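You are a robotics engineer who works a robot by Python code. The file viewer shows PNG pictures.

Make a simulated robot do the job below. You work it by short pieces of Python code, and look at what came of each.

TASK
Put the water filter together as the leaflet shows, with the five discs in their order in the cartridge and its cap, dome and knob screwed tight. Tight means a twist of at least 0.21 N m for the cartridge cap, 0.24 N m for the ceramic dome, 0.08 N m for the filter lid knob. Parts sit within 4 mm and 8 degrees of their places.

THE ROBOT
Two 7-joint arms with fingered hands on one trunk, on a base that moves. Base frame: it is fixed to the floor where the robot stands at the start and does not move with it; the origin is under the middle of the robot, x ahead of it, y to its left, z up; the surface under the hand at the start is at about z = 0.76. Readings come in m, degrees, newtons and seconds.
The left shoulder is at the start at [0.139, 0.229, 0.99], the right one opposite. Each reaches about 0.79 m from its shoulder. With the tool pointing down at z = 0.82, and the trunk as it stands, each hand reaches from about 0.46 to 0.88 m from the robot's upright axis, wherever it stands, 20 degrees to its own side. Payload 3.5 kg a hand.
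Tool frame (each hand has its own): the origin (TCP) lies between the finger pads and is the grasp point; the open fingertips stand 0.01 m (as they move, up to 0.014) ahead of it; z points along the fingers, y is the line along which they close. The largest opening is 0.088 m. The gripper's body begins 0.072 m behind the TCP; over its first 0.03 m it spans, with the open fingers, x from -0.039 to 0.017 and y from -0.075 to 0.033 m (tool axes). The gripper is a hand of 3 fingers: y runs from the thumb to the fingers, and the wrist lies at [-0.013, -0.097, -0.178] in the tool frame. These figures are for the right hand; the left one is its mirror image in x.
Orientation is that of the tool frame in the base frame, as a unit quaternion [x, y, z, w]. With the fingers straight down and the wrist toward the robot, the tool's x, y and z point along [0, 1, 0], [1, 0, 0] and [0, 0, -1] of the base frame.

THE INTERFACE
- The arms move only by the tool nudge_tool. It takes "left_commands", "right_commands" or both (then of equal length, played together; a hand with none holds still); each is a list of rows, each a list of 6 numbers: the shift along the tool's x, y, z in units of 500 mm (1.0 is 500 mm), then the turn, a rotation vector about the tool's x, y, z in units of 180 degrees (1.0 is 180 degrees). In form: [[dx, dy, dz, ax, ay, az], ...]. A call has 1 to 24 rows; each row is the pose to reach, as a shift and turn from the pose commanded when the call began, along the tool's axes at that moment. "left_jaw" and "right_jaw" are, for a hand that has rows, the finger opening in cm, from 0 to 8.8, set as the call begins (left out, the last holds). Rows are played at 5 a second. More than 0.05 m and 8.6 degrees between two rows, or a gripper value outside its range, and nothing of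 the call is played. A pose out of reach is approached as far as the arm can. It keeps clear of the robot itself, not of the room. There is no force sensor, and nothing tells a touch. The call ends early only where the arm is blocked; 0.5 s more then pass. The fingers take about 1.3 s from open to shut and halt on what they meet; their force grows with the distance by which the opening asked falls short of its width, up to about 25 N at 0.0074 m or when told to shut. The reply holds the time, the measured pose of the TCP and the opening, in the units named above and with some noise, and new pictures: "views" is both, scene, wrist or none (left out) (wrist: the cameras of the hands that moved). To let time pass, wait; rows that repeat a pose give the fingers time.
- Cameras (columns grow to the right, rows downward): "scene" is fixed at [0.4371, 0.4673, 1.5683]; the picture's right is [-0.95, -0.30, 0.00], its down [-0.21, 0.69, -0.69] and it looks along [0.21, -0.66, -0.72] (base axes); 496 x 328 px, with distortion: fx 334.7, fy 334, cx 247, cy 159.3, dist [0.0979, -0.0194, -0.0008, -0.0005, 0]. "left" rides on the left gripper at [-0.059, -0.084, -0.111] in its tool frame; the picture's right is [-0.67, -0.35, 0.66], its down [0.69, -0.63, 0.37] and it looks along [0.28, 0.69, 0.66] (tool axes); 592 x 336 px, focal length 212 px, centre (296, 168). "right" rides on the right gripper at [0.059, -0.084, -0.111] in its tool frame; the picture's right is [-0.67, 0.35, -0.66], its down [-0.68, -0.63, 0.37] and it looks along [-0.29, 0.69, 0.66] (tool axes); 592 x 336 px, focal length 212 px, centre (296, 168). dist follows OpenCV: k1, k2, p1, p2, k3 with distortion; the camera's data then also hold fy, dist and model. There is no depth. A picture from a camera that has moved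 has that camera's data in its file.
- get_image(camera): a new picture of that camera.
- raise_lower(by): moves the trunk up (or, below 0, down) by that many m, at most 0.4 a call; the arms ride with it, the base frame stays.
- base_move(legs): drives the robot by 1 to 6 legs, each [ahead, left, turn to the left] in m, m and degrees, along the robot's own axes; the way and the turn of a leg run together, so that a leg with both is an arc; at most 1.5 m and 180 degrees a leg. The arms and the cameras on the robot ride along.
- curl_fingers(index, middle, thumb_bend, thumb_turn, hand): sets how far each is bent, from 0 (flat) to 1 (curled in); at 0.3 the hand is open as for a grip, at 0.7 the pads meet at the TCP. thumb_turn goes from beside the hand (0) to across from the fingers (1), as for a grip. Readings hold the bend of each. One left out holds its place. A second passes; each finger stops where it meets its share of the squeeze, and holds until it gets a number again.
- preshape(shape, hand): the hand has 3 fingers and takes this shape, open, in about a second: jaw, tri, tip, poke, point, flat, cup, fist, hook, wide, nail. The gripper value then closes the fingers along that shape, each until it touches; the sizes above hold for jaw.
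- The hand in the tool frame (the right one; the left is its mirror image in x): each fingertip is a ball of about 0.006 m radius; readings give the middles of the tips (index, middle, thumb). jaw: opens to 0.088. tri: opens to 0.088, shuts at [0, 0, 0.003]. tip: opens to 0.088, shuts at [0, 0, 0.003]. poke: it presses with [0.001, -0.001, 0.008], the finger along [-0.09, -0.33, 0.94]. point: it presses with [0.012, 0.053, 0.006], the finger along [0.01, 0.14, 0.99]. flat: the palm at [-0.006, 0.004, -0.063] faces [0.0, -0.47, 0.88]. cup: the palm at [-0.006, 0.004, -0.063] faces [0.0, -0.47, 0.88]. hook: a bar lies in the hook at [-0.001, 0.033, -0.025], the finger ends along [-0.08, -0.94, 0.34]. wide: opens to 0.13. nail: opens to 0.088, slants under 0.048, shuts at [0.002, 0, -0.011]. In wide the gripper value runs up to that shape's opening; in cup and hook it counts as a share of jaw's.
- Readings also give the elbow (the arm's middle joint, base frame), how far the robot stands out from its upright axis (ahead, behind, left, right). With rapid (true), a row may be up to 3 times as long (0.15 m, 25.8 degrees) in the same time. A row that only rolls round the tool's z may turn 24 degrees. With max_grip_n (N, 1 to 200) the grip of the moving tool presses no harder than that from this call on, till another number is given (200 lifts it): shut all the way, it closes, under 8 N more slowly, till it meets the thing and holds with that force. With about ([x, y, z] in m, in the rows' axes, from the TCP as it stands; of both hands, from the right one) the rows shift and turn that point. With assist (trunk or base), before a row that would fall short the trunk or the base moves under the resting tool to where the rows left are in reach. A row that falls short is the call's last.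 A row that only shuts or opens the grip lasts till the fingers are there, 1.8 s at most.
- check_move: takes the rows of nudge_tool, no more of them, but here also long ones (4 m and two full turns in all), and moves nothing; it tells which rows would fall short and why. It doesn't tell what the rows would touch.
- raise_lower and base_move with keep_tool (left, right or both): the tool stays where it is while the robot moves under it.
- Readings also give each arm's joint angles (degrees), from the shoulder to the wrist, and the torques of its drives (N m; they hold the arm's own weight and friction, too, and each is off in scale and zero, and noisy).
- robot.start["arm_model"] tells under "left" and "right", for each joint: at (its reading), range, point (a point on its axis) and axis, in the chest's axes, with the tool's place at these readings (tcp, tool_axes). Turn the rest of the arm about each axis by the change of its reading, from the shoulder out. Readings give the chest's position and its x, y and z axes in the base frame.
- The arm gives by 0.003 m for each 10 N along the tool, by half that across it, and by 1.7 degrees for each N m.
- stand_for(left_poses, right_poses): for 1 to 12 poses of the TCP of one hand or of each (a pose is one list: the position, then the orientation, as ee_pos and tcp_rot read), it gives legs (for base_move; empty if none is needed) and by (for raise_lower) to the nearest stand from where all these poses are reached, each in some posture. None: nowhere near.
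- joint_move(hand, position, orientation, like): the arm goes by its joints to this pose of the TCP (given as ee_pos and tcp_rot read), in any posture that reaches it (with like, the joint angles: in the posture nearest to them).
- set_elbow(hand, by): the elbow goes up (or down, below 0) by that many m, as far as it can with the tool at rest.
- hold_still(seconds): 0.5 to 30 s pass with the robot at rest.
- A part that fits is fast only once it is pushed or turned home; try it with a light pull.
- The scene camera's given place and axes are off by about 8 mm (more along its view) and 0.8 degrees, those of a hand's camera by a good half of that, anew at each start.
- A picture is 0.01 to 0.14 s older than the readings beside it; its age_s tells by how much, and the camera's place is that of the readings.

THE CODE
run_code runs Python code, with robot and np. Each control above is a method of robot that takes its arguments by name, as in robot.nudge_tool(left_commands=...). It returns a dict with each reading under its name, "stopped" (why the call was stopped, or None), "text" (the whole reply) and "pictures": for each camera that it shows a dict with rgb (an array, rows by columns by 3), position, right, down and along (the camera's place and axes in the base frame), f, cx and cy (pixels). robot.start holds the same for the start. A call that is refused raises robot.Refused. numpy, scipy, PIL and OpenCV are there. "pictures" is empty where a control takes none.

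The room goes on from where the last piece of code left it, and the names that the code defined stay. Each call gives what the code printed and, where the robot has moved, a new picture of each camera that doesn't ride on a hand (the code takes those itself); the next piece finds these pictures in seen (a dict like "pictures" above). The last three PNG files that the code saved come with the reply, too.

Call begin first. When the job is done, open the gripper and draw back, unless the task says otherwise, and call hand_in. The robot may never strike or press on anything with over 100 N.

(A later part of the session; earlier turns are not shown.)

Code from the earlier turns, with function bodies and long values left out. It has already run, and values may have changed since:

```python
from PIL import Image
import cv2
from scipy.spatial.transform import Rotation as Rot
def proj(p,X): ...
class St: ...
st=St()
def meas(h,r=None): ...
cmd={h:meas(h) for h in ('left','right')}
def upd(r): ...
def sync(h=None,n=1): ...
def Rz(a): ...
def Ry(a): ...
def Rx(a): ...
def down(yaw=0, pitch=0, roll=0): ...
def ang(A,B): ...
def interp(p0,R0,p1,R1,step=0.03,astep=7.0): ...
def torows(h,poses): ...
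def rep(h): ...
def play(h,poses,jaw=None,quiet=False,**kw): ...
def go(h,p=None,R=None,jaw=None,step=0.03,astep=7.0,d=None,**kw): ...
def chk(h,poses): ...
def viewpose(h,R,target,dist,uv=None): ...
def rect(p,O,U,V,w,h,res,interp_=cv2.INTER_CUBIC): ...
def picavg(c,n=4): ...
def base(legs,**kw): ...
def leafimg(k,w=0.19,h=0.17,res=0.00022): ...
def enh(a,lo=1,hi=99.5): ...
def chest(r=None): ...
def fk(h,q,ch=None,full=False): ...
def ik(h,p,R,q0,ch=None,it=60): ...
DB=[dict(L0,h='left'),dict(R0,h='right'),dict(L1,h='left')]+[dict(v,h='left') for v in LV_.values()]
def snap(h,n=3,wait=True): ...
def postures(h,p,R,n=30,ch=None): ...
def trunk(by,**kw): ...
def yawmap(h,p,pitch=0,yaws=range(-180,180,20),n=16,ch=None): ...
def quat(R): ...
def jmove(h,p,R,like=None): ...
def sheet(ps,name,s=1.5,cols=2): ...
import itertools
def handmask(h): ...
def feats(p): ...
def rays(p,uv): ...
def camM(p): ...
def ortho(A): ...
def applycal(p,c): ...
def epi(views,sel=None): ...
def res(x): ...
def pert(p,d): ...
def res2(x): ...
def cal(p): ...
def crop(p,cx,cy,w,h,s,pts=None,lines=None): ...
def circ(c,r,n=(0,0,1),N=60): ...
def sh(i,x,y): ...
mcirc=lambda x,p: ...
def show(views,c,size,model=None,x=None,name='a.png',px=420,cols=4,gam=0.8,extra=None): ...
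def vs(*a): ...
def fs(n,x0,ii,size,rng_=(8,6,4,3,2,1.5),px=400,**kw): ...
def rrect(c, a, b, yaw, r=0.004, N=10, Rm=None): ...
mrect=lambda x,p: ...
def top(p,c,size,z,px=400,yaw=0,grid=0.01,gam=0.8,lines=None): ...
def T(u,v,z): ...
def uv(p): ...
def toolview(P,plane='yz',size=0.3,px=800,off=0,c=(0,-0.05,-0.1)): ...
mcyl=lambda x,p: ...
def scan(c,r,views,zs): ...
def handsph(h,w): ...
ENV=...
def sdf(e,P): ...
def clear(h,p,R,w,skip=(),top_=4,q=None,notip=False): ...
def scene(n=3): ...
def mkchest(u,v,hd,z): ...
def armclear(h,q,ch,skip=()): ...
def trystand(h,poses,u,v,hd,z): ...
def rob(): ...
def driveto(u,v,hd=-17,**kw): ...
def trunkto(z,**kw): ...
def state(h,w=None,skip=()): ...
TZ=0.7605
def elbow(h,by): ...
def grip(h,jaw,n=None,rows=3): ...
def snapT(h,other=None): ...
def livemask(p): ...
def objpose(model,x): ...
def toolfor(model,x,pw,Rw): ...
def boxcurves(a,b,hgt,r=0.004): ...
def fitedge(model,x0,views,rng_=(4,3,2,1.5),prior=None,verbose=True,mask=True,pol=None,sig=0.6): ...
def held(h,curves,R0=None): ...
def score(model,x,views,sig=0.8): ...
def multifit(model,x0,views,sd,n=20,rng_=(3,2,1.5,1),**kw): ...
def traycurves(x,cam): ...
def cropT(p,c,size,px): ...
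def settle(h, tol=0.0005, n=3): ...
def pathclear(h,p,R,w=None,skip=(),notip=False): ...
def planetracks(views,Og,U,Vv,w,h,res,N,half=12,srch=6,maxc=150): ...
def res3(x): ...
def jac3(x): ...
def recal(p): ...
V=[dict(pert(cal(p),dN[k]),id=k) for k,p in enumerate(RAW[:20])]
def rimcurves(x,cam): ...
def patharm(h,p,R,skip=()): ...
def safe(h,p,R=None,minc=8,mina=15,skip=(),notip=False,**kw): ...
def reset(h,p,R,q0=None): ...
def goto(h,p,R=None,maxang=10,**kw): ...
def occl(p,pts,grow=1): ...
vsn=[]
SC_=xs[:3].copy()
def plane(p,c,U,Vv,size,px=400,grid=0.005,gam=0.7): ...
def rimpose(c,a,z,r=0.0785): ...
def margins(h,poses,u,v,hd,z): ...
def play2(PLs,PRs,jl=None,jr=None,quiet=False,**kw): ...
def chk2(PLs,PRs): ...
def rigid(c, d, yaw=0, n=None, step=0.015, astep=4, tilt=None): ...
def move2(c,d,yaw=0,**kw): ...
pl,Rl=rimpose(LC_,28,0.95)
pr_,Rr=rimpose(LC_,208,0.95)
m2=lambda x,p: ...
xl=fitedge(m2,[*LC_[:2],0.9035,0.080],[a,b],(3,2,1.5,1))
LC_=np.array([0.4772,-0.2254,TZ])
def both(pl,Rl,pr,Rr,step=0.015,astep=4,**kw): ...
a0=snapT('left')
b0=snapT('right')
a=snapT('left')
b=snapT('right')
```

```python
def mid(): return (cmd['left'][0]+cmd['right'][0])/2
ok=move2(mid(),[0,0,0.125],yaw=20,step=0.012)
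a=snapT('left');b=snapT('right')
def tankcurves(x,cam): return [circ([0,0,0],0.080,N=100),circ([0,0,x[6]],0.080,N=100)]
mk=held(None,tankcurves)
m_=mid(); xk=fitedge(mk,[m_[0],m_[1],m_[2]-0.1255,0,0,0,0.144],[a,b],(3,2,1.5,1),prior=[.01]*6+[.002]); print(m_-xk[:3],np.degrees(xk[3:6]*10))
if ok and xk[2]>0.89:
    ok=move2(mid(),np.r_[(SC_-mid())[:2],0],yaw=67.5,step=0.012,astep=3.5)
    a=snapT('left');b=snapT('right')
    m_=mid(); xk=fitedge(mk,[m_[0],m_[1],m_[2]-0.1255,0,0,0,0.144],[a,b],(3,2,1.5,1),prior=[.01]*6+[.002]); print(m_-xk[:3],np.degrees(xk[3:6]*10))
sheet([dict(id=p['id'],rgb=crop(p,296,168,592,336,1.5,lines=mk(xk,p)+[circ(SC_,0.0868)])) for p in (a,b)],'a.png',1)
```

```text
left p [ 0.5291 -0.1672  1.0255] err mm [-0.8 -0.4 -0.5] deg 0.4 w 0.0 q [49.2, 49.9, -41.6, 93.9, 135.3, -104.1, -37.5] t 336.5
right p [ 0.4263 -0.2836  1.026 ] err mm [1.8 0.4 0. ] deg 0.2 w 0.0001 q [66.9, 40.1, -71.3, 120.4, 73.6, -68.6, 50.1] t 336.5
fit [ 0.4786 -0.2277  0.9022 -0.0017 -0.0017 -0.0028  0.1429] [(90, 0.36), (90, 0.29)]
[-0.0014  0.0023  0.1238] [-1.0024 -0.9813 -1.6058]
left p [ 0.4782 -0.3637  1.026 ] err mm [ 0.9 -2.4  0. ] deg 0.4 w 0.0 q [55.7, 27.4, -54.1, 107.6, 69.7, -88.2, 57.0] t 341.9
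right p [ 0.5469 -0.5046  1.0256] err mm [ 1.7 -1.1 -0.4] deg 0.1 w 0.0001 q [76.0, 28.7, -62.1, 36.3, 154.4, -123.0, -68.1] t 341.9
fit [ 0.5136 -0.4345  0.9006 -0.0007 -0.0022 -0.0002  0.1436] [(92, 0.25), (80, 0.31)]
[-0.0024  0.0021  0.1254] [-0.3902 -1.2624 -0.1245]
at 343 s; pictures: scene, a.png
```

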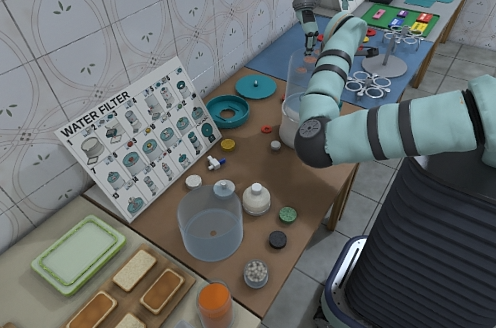

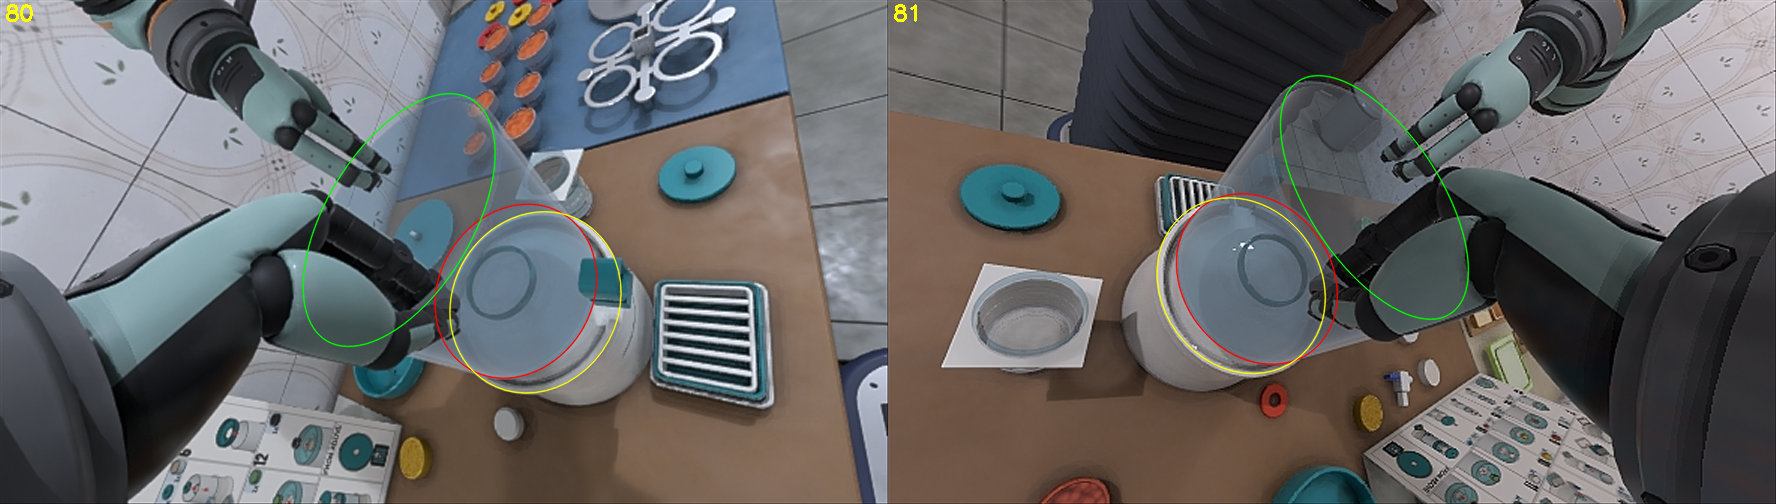

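```python
xs=fitedge(mcirc,[*SC_,0.0868],[occl(p,mk(xk,p),1) for p in (a,b)],(2,1.5,1),prior=[.01,.01,.0005,.0005])
move2(mid(),[SC_[0]-xk[0],SC_[1]-xk[1],0.878-xk[2]],step=0.006)
a=snapT('left');b=snapT('right')
xk=fitedge(mk,[SC_[0],SC_[1],0.878,*xk[3:]],[a,b],(2,1.5,1),prior=[.01]*6+[.001]); print(np.degrees(xk[3:6]*10),xk[:3]-SC_)
NT=SC_+Rz(160)@np.array([0.09,0,0])
def sock(c,yaw):
    Rr=Rz(yaw); c=np.array(c)
    return [np.array([[0.1,-0.0115,0],[0.1,0.0115,0],[0.1,0.0115,0.034],[0.1,-0.0115,0.034],[0.1,-0.0115,0]])@Rr.T+c,np.array([[0.08,0.0115,0],[0.1,0.0115,0]])@Rr.T+c,np.array([[0.08,-0.0115,0],[0.1,-0.0115,0]])@Rr.T+c]
r1=[show([a],NT+[0,0,0.01],0.07,name=None,px=600,extra=sock(xk[:3],160)),top(a,NT,0.07,xk[2]+0.033,px=600,yaw=-20,grid=0.005),top(a,NT,0.07,0.873,px=600,yaw=-20,grid=0.005)]
r2=[show([p],SC_,0.19,name=None,px=900,extra=[circ(xk[:3],0.08),circ(SC_,0.0868)]) for p in (a,b)]
Image.fromarray(np.vstack([np.hstack(r1),np.hstack(r2)])).save('a.png')
```

```text
fit [ 0.5131 -0.4327  0.8724  0.0876] [(27, 0.16), (27, 0.11)]
left p [ 0.4754 -0.3619  1.0023] err mm [ 0.4 -2.7 -1.1] deg 0.5 w 0.0 q [52.3, 26.5, -54.8, 106.7, 65.8, -86.0, 54.8] t 344.0
right p [ 0.5446 -0.5027  1.0024] err mm [ 1.8 -1.3 -1. ] deg 0.3 w 0.0001 q [72.3, 25.4, -53.4, 33.7, 145.8, -124.9, -68.5] t 344.0
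fit [ 0.5104 -0.4326  0.8797 -0.001  -0.0016 -0.0004  0.1404] [(97, 0.24), (90, 0.25)]
[-0.5927 -0.8937 -0.2162] [-0.0009 -0.0002  0.0067]
at 345 s; pictures: scene, a.png
```

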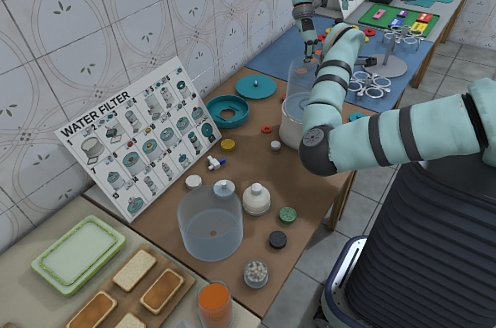

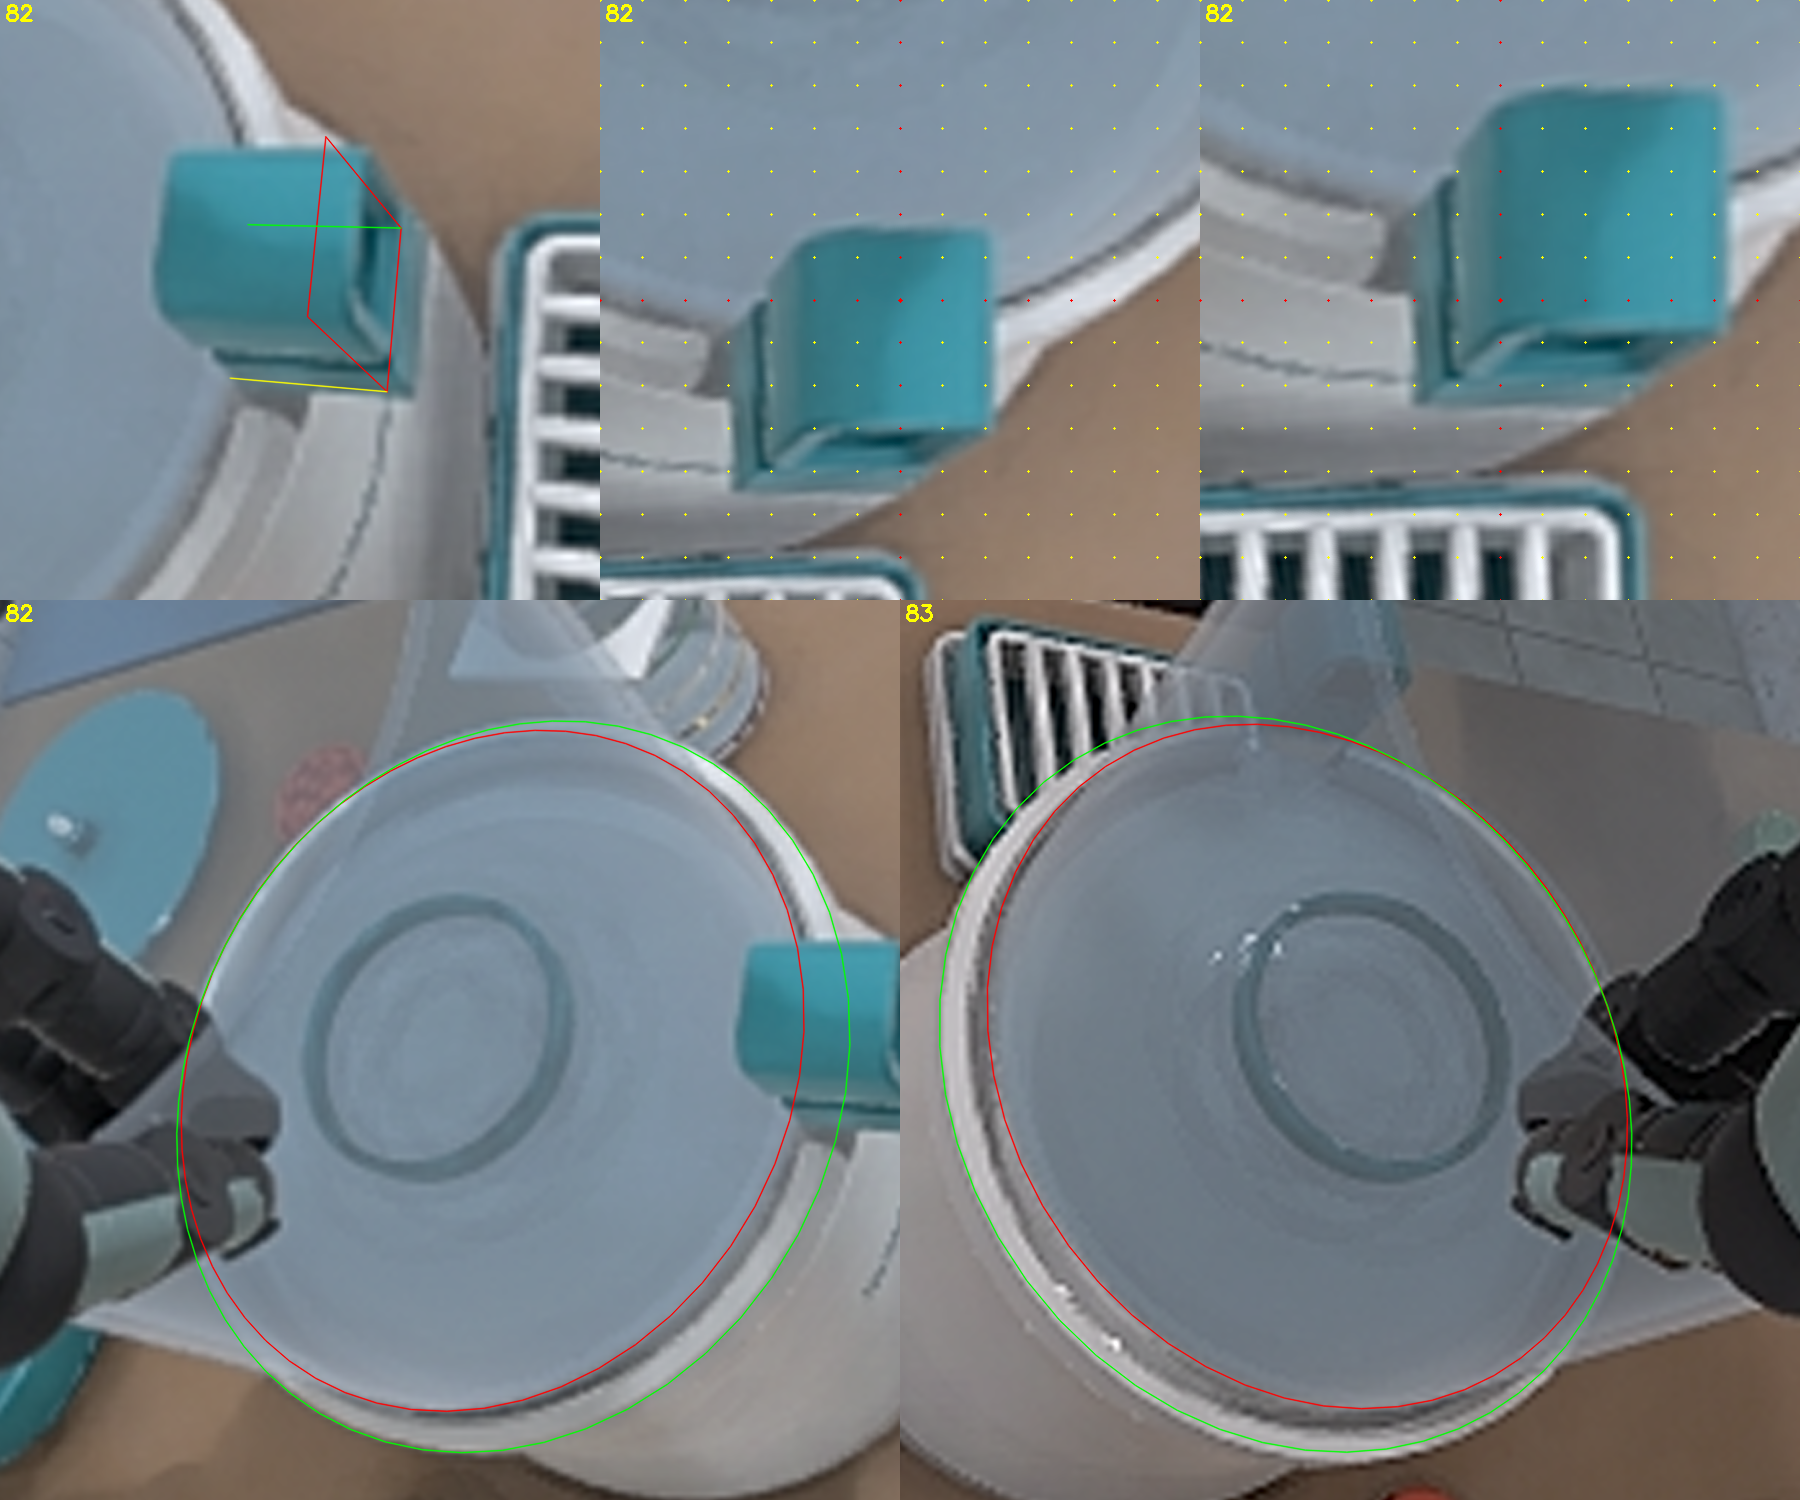

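```python
move2(mid(),[0.002,-0.0002,0])
move2(mid(),[0,0,-0.010],step=0.002)
move2(mid(),[0,0,-0.006],step=0.002)
move2(mid(),[0,0,-0.003],step=0.002)
a=snapT('left');b=snapT('right')
xk=fitedge(mk,[0.5125,-0.433,0.862,0,0,0,0.143],[a,b],(2,1.5,1),prior=[.01]*6+[.001]); print(np.degrees(xk[3:6]*10))
r2=[show([p],SC_,0.22,name=None,px=900) for p in (a,b)]
Image.fromarray(np.hstack(r2)).save('a.png')
```

```text
left p [ 0.4767 -0.362   1.0031] err mm [-0.3 -2.6 -0.3] deg 0.5 w 0.0 q [52.3, 26.5, -54.7, 106.4, 65.8, -85.6, 54.4] t 345.7
right p [ 0.5463 -0.5007  1.002 ] err mm [ 1.5  0.9 -1.4] deg 0.3 w 0.0001 q [72.8, 24.6, -53.4, 31.9, 145.7, -125.2, -69.1] t 345.7
left p [ 0.4767 -0.3622  0.9935] err mm [-0.3 -2.8  0.1] deg 0.4 w 0.0 q [51.4, 26.2, -55.2, 105.6, 64.4, -84.3, 53.4] t 347.1
right p [ 0.5475 -0.5023  0.9937] err mm [ 2.7 -0.7  0.3] deg 0.3 w 0.0001 q [72.6, 23.3, -53.2, 29.3, 144.5, -124.6, -71.3] t 347.1
left p [ 0.4778 -0.3615  0.9878] err mm [ 0.8 -2.1  0.4] deg 0.5 w 0.0 q [50.8, 26.0, -55.5, 105.1, 63.4, -83.5, 52.9] t 348.1
right p [ 0.5467 -0.5012  0.9886] err mm [1.9 0.4 1.2] deg 0.4 w 0.0001 q [72.7, 22.4, -53.2, 27.4, 143.8, -124.4, -72.7] t 348.1
left p [ 0.4793 -0.361   0.9857] err mm [ 2.3 -1.6  1.3] deg 0.5 w 0.0 q [50.6, 26.0, -55.5, 104.9, 63.1, -83.2, 52.6] t 349.0
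right p [ 0.5477 -0.5012  0.9857] err mm [2.9 0.4 1.3] deg 0.3 w 0.0001 q [72.8, 21.9, -53.1, 26.4, 143.5, -124.2, -73.4] t 349.0
fit [ 0.5129 -0.4325  0.8649  0.0005 -0.0011  0.0055  0.1398] [(83, 0.32), (95, 0.26)]
[ 0.2756 -0.6521  3.1748]
at 350 s; pictures: scene, a.png
```

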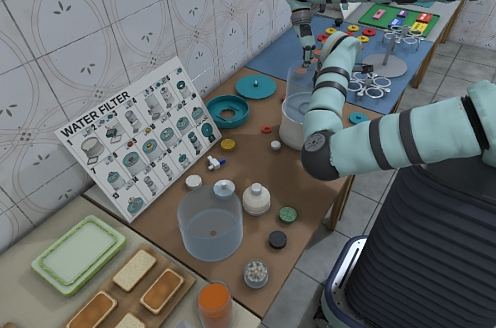

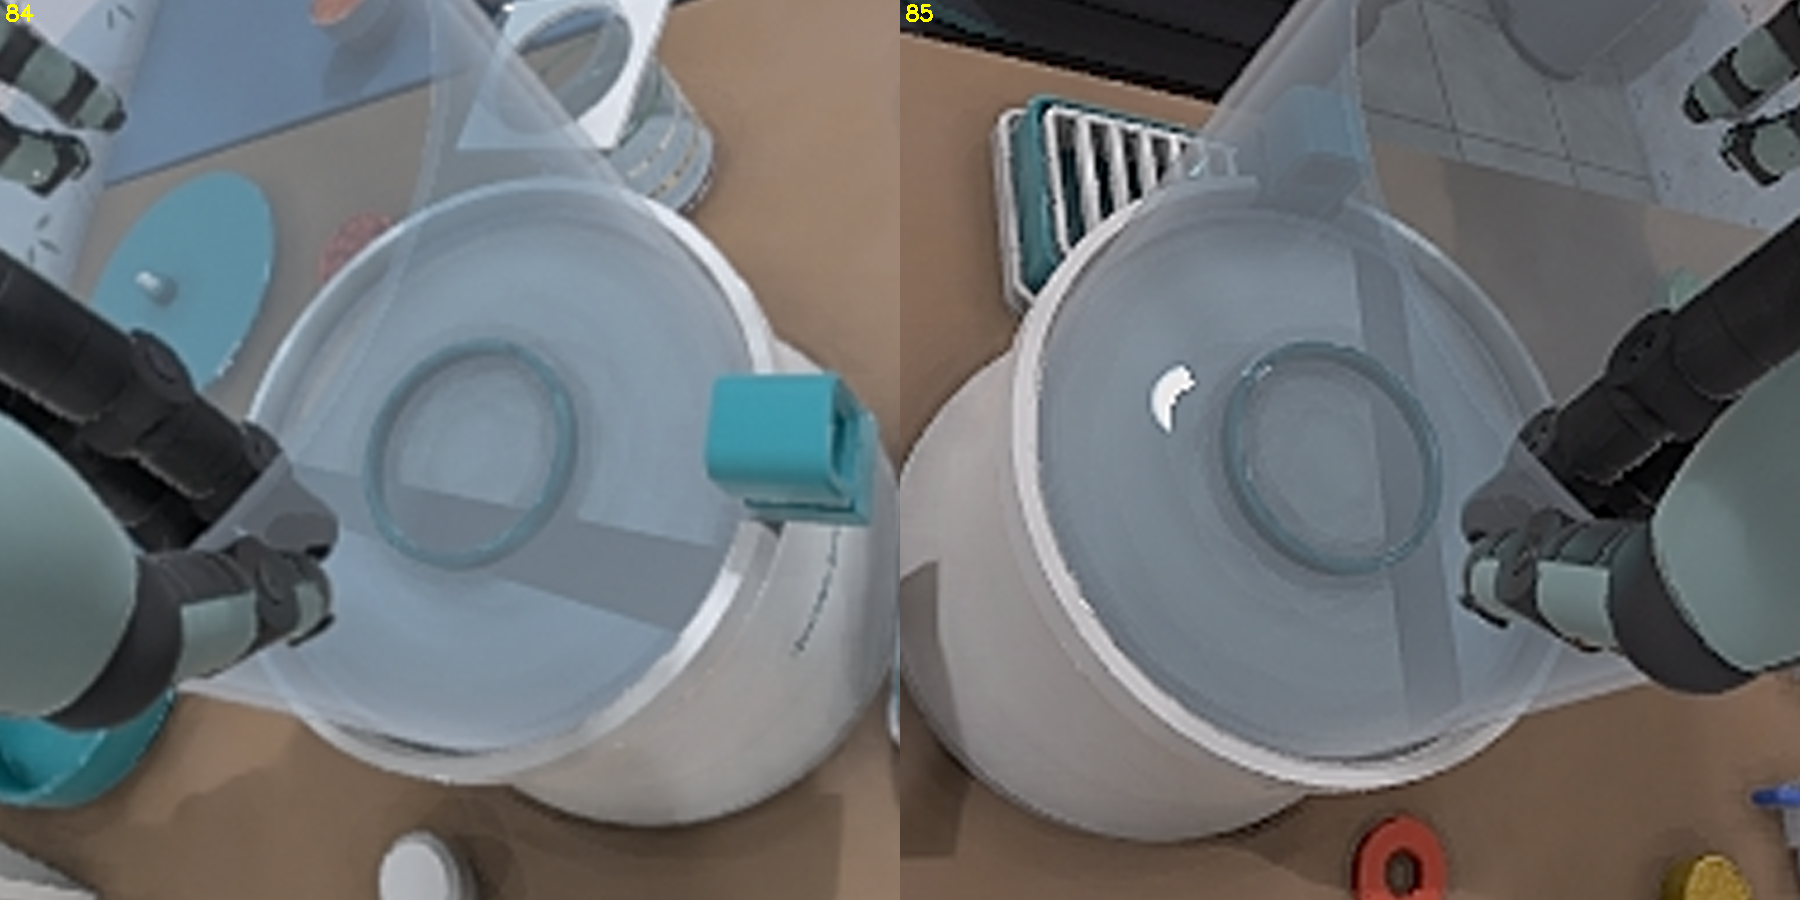

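```python
move2(mid(),[0,0,-0.002],step=0.002)
move2(mid(),[0,0,0.002],step=0.002)
play2([cmd['left']]*4,[cmd['right']]*4,3.5,3.5)
move2(mid(),[0,0,0.07],step=0.012)
a=snapT('left');b=snapT('right')
xk=fitedge(mk,[0.5125,-0.433,0.862,0,0,0,0.143],[a,b],(2,1.5,1),prior=[.01]*6+[.001]); print(np.degrees(xk[3:6]*10),xk[2]+xk[6])
show([a,b],SC_+[0,0,0.05],0.26,mk,xk,px=900)
ENV['lower']=('tube',[0.5125,-0.4328],0.079,0.861,1.005)
```

```text
left p [ 0.4793 -0.3608  0.9853] err mm [ 2.3 -1.4  2.9] deg 0.5 w 0.0 q [50.5, 26.0, -55.5, 104.7, 63.0, -82.9, 52.4] t 350.9
right p [ 0.5477 -0.5012  0.9853] err mm [2.9 0.4 2.9] deg 0.2 w 0.0001 q [73.1, 21.3, -53.0, 25.0, 143.4, -124.3, -74.1] t 350.9
left p [ 0.4793 -0.3609  0.9855] err mm [ 2.3 -1.5  1.1] deg 0.5 w 0.0 q [50.5, 26.1, -55.5, 104.9, 63.1, -83.1, 52.6] t 351.6
right p [ 0.5481 -0.5015  0.9856] err mm [3.3 0.1 1.2] deg 0.3 w 0.0001 q [73.0, 21.6, -53.0, 25.6, 143.4, -124.4, -73.6] t 351.6
left p [ 0.477  -0.3606  0.9838] err mm [ 0.  -1.2 -0.6] deg 0.2 w 0.0344 q [50.5, 26.1, -55.6, 105.0, 63.4, -83.3, 52.5] t 354.5
right p [ 0.5444 -0.5005  0.9845] err mm [-0.4  1.1  0.1] deg 0.3 w 0.0352 q [71.7, 23.2, -53.1, 29.8, 143.0, -123.2, -72.0] t 354.5
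left p [ 0.4769 -0.3599  1.0549] err mm [-0.1 -0.5  0.5] deg 0.2 w 0.0344 q [58.2, 28.5, -52.3, 109.6, 74.4, -91.9, 59.2] t 356.8
right p [ 0.5461 -0.5023  1.0543] err mm [ 1.3 -0.7 -0.1] deg 0.2 w 0.0352 q [75.2, 28.9, -52.2, 39.8, 151.4, -130.1, -59.0] t 356.8
fit [ 0.5123 -0.4329  0.8642 -0.0001  0.0002  0.0033  0.1412] [(104, 0.34), (114, 0.24)]
[-0.0786  0.111   1.8837] 1.005371711234145
at 358 s; pictures: scene, a.png
```

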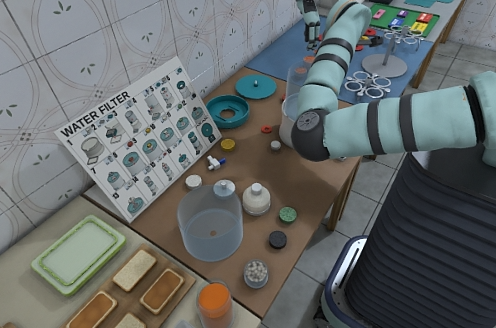

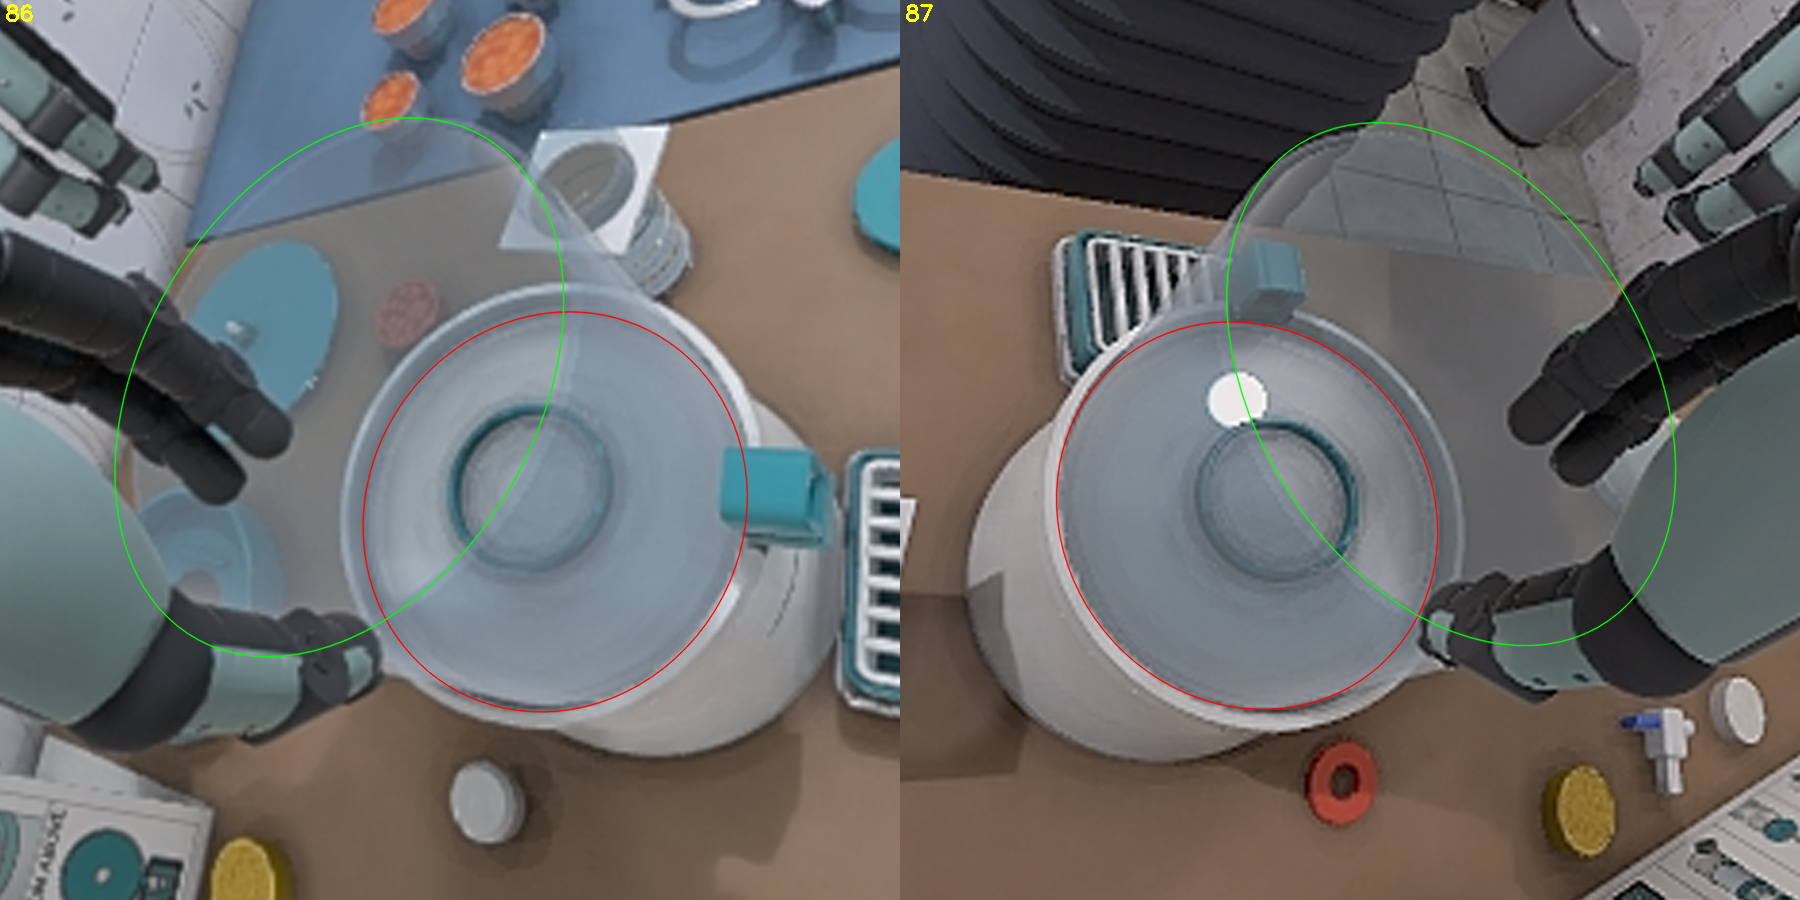

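```python
safe('right',cmd['right'][0]+[0,0,0.05]); safe('right',T(0.52,-0.48,1.15),down(40),jaw=0)
safe('left',T(0.6,-0.02,1.06),down(-60),jaw=0)
trunkto(1.15)
TP=np.array([0.757,-0.207,0.77]); tv=[]
for y,pi,dd,px in [(-60,0,0.22,(440,190)),(-15,5,0.22,(440,190)),(-100,10,0.23,(440,190)),(-40,25,0.22,(440,190))]:
    R=down(y,pi); p=viewpose('left',R,TP,dd,px)
    if safe('left',p+[0,0,0.04],R) and safe('left',p,R): tv.append(snapT('left')); state('left')
show(tv,TP,0.085,px=700,cols=2)
```

```text
right p [ 0.5462 -0.501   1.1055] err mm [1.4 0.6 1.1] deg 0.3 w 0.0352 q [79.1, 31.6, -52.7, 42.6, 158.5, -135.0, -51.7] t 358.6
right p [ 0.3575 -0.6098  1.1502] err mm [0.6 1.3 0.2] deg 0.2 w 0.0001 q [35.3, 97.3, -28.7, 117.9, 133.7, -64.9, -10.7] t 362.0
left p [ 0.567  -0.1952  1.061 ] err mm [-0.9 -0.7  1. ] deg 0.3 w 0.0 q [45.1, 53.6, -37.2, 113.2, 86.9, -82.2, 37.1] t 363.9
None [0.091, -0.2069, 1.1473] [[0.946, -0.2919, -0.1413], [0.2949, 0.9555, 0.0004], [0.1349, -0.042, 0.99]] [-0.225, 0.23]
left p [ 0.567  -0.1938  0.9321] err mm [ 0.  -0.  -0.1] deg 0.1 w 0.0 q [56.9, 66.3, -47.7, 122.3, 85.3, -71.9, 44.4] t 366.9
right p [ 0.3582 -0.6098  1.0226] err mm [ 0.  -0.1 -0.1] deg 0.0 w 0.0001 q [23.8, 114.5, -18.2, 123.8, 145.2, -50.6, -24.8] t 366.9
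left p [ 0.831  -0.1798  0.907 ] err mm [ 0.4  0.1 -0.4] deg 0.4 w 0.0 q [79.5, 33.5, -41.2, 24.8, 107.3, -73.0, -26.2] t 369.3
NOT REACH [ 0.8306 -0.1799  0.8674] left hand would fall short: row 1 (row 1: the arm is stretched; short by 0.008 m and 0.0 degrees; the last pose is in reach with the trunk moved by -0.1 m; with assist the robot looks for a place from which the rows are in reach)
left p [ 0.7826 -0.1341  0.9069] err mm [ 0.9 -0.5 -1.3] deg 0.5 w 0.0 q [64.5, 57.4, -53.7, 84.2, 65.9, -68.1, 67.5] t 371.2
left p [ 0.782  -0.1342  0.8676] err mm [ 0.3 -0.6 -0.6] deg 0.5 w 0.0 q [61.3, 54.8, -54.5, 81.5, 60.9, -63.6, 66.8] t 372.1
clear [(90, 'leaflet', 'tip'), (95, 'upper', 'flange'), (98, 'table', 'tip'), (131, 'dome', 'thumb')] arm (124, 'upper') elbow [0.4265 0.2561 1.0669] chest z 1.1486
NOT REACH [ 0.8354 -0.2121  0.917 ] left hand would fall short: row 1 (row 1: the arm is stretched; short by 0.034 m and 26.0 degrees; the last pose is in reach with the trunk moved by -0.2 m; with assist the robot looks for a place from which the rows are in reach)
left p [ 0.7849 -0.1286  0.9035] err mm [ 0.5  0.5 -0.4] deg 0.5 w 0.0 q [55.5, 65.8, -55.6, 85.9, 63.0, -21.3, 28.7] t 374.0
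left p [ 0.7855 -0.1295  0.8634] err mm [ 1.1 -0.4 -0.5] deg 0.4 w 0.0 q [52.7, 62.1, -55.8, 81.8, 59.6, -17.5, 26.8] t 374.8
clear [(38, 'upper', 'flange'), (73, 'dome', 'cam'), (84, 'leaflet', 'tip'), (92, 'table', 'tip')] arm (79, 'upper') elbow [0.3833 0.2907 1.0578] chest z 1.1486
at 375 s; pictures: scene, a.png
```

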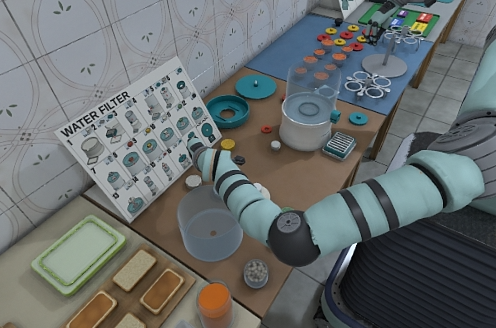

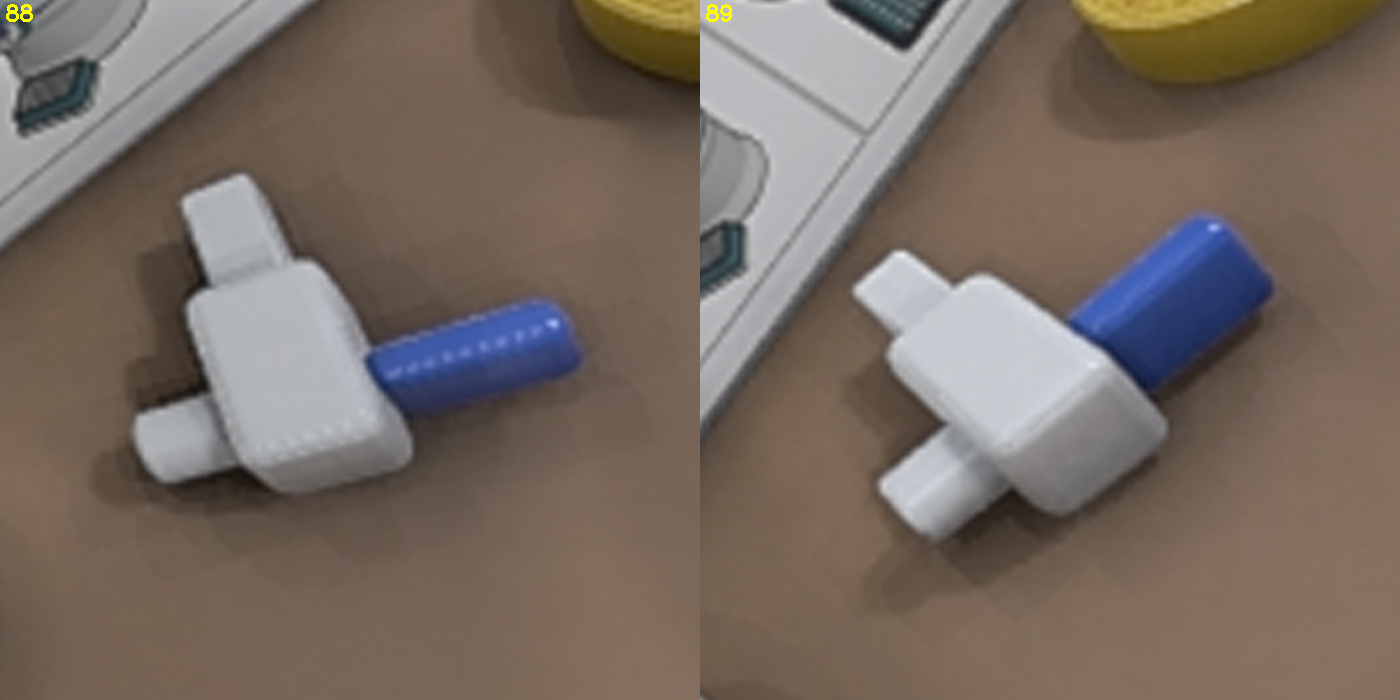

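```python
def byid(i): return dict(cal(DB[i]),id=i)
tv2=tv+[byid(46),byid(45)]
Image.fromarray(np.vstack([np.hstack([top(p,TP,0.08,z,px=440,yaw=-17,grid=0.005) for p in tv2]) for z in (0.7805,0.776,0.7605)])).save('a.png')
```

```text
at 375 s; pictures: a.png
```

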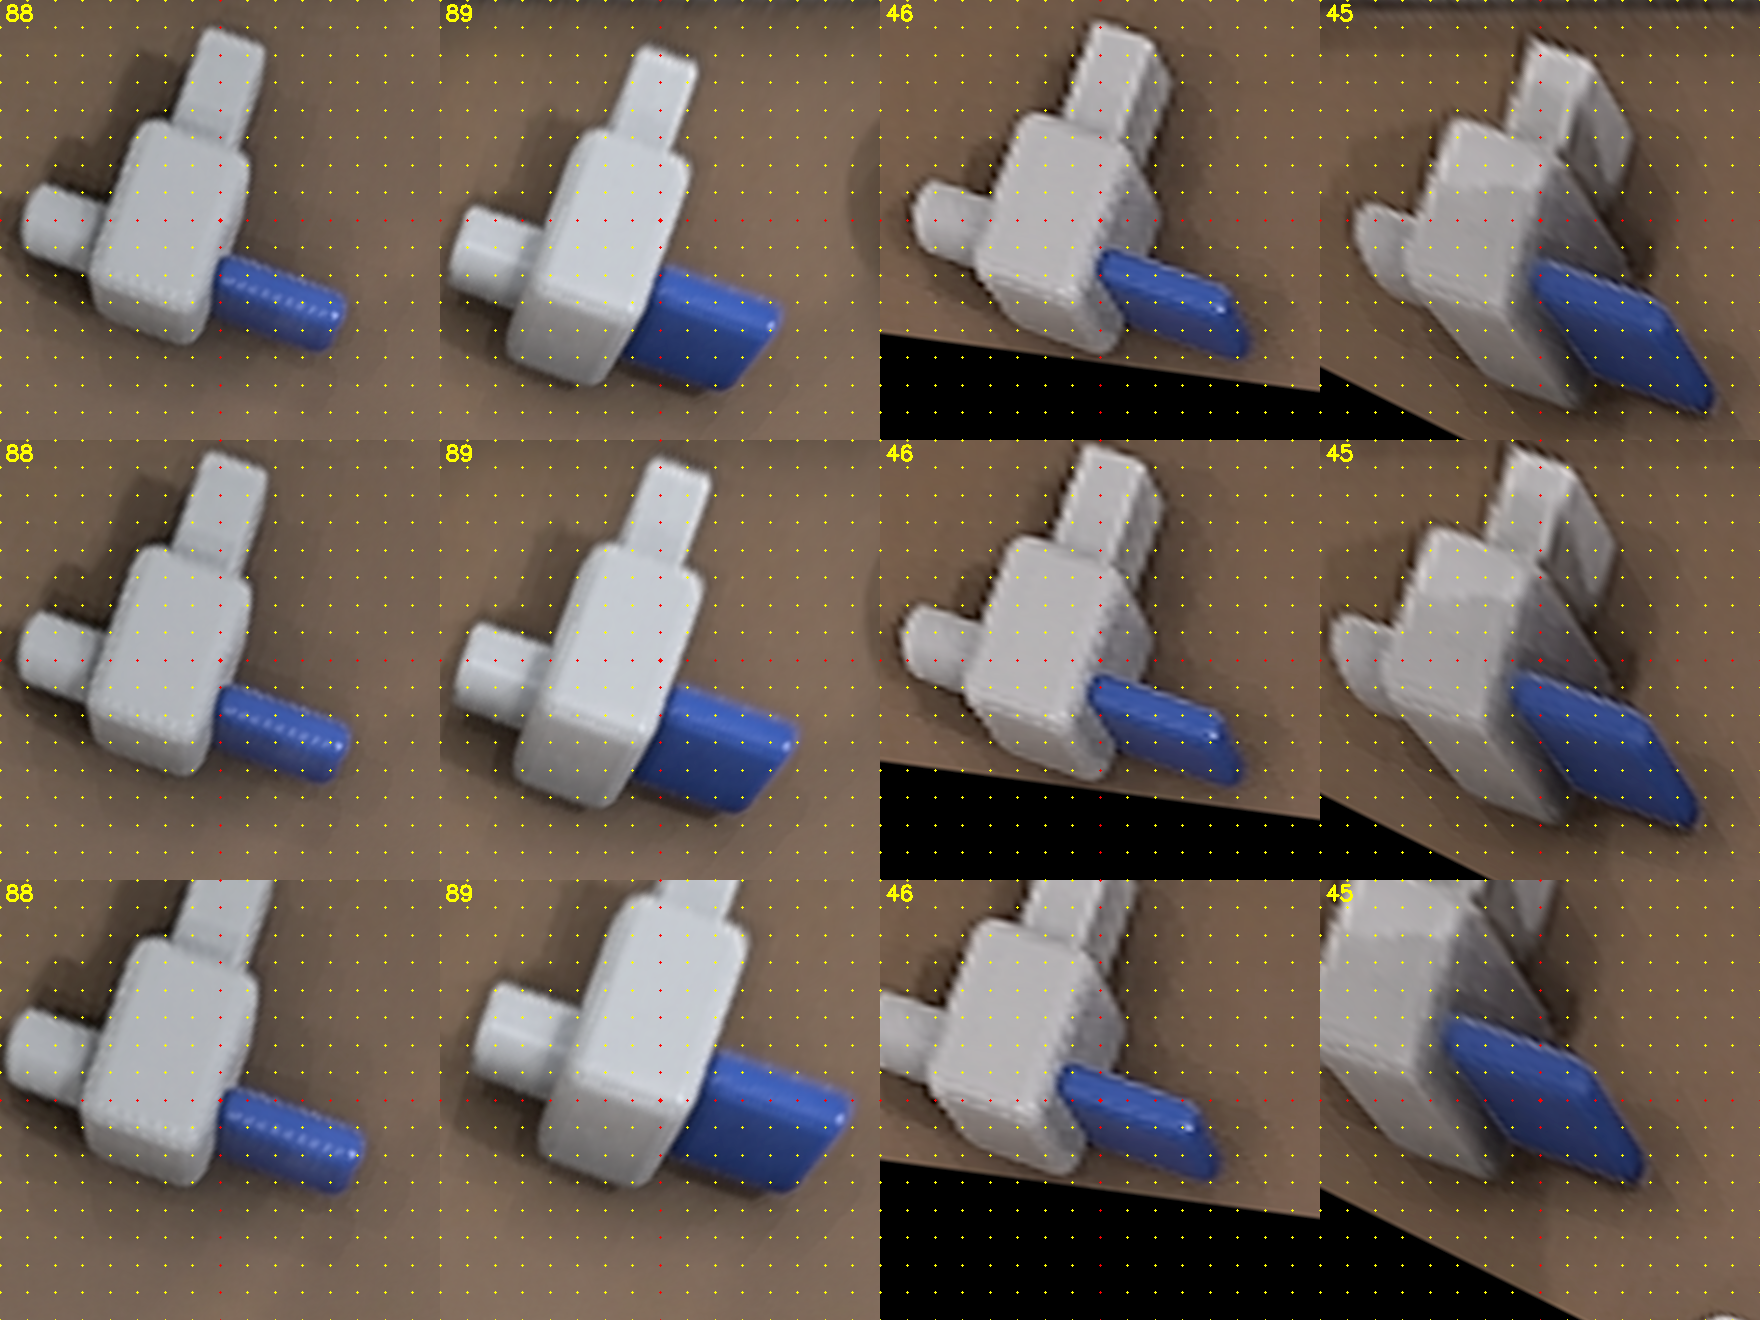

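```python
def rbox(c,h,r):
    d=np.array([v for v in itertools.product((-1,-0.41,0,0.41,1),repeat=3) if max(map(abs,v))==1],float); d/=np.linalg.norm(d,axis=1)[:,None]
    P=[]
    for s_ in itertools.product((-1,1),repeat=3):
        s_=np.array(s_); k=((d*s_)>=0).all(1); P.append(np.array(c)+s_*(np.array(h)-r)+r*d[k])
    return np.vstack(P)
def cylpts(c,r,z0,z1,ax=2,N=36):
    t=np.linspace(0,2*np.pi,N,endpoint=False); P=np.vstack([np.c_[r*np.cos(t),r*np.sin(t),z+0*t] for z in (z0,z1)])
    return np.roll(P,ax-2,axis=1)+np.array(c)
def silmodel(h,parts,R0=None,ds=0.0012,extra=None):
    # parts(x)-> list of convex point sets in the object frame
    cache={}
    def model(x,p):
        t,R=p['T'][h] if h else (np.zeros(3),np.eye(3))
        xr=x if getattr(model,'xref',None) is None else model.xref
        W=lambda x,L: t+(x[:3]+L@(Rot.from_rotvec(x[3:6]*10).as_matrix()@model.R0).T)@R.T
        key=(id(p),xr.tobytes())
        if key not in cache:
            if len(cache)>50: cache.clear()
            Ps=[W(xr,P) for P in parts(xr)]; Us=[proj(p,P).astype(np.float32) for P in Ps]; Hs=[cv2.convexHull(u,returnPoints=False)[:,0] for u in Us]; segs=[]
            for k,(P,H) in enumerate(zip(Ps,Hs)):
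                i0=H;i1=np.roll(H,-1); L=np.linalg.norm(P[i1]-P[i0],axis=1); cs=np.r_[0,np.cumsum(L)]; s_=np.arange(0,cs[-1],ds); j=np.searchsorted(cs,s_,side='right')-1; f=(s_-cs[j])/L[j]
                X=P[i0[j]]*(1-f[:,None])+P[i1[j]]*f[:,None]; u=proj(p,X); vis=np.ones(len(u),bool)
                for m,(U2,H2) in enumerate(zip(Us,Hs)):
                    if m!=k: vis&=np.array([cv2.pointPolygonTest(U2[H2],(float(a_),float(b_)),True)<-0.3 for a_,b_ in u])
                idx=np.where(vis)[0]
                for run in np.split(idx,np.where(np.diff(idx)>1)[0]+1):
                    if len(run)>=2: segs.append((k,i0[j[run]],i1[j[run]],f[run][:,None]))
            cache[key]=segs
        Ps=parts(x); out=[W(x,Ps[k][i0]*(1-f)+Ps[k][i1]*f) for k,i0,i1,f in cache[key]]
        return out+([W(x,L) for L in extra(x)] if extra else [])
    model.R0=np.eye(3) if R0 is None else R0
    return model
def tapparts(g):
    bx,by,bz,pl,pw,lx,ll,sx,sl=g
    return [rbox([0,0,0],[bx,by,bz],0.003),rbox([(bx+pl)/2,0,0],[(bx+pl)/2,pw,pw],0.0015),rbox([lx,0,(ll)/2],[0.003,0.008,ll/2],0.0025),cylpts([sx,0,0],0.0058,0,-sl)]
G0=np.array([0.015,0.010,0.010,0.018,0.0056,-0.008,0.034,-0.007,0.024])
RTAB=Rz(-36)@np.array([[1,0,0],[0,0,1],[0,-1,0.]]).T
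mtap=silmodel(None,lambda x:tapparts(x[6:]),RTAB)
xtap=fitedge(mtap,[0.7606,-0.1987,0.7705,0,0,0,*G0],tv2,(2,1.5,1,1),prior=[.005,.005,.002,1e-4,1e-4,.01]+[.003]*9)
show(tv2,TP,0.085,mtap,xtap,px=600,cols=2); print(np.degrees(xtap[5]*10))
```

```text
fit [ 0.7591 -0.1981  0.7726 -0.     -0.0001 -0.0004  0.0155  0.0109  0.0109  0.0205  0.0061 -0.0061  0.0354 -0.005   0.0255] [(166, 0.26), (197, 0.26), (134, 0.24), (176, 0.21)]
-0.22205161376976668
at 375 s; pictures: a.png
```

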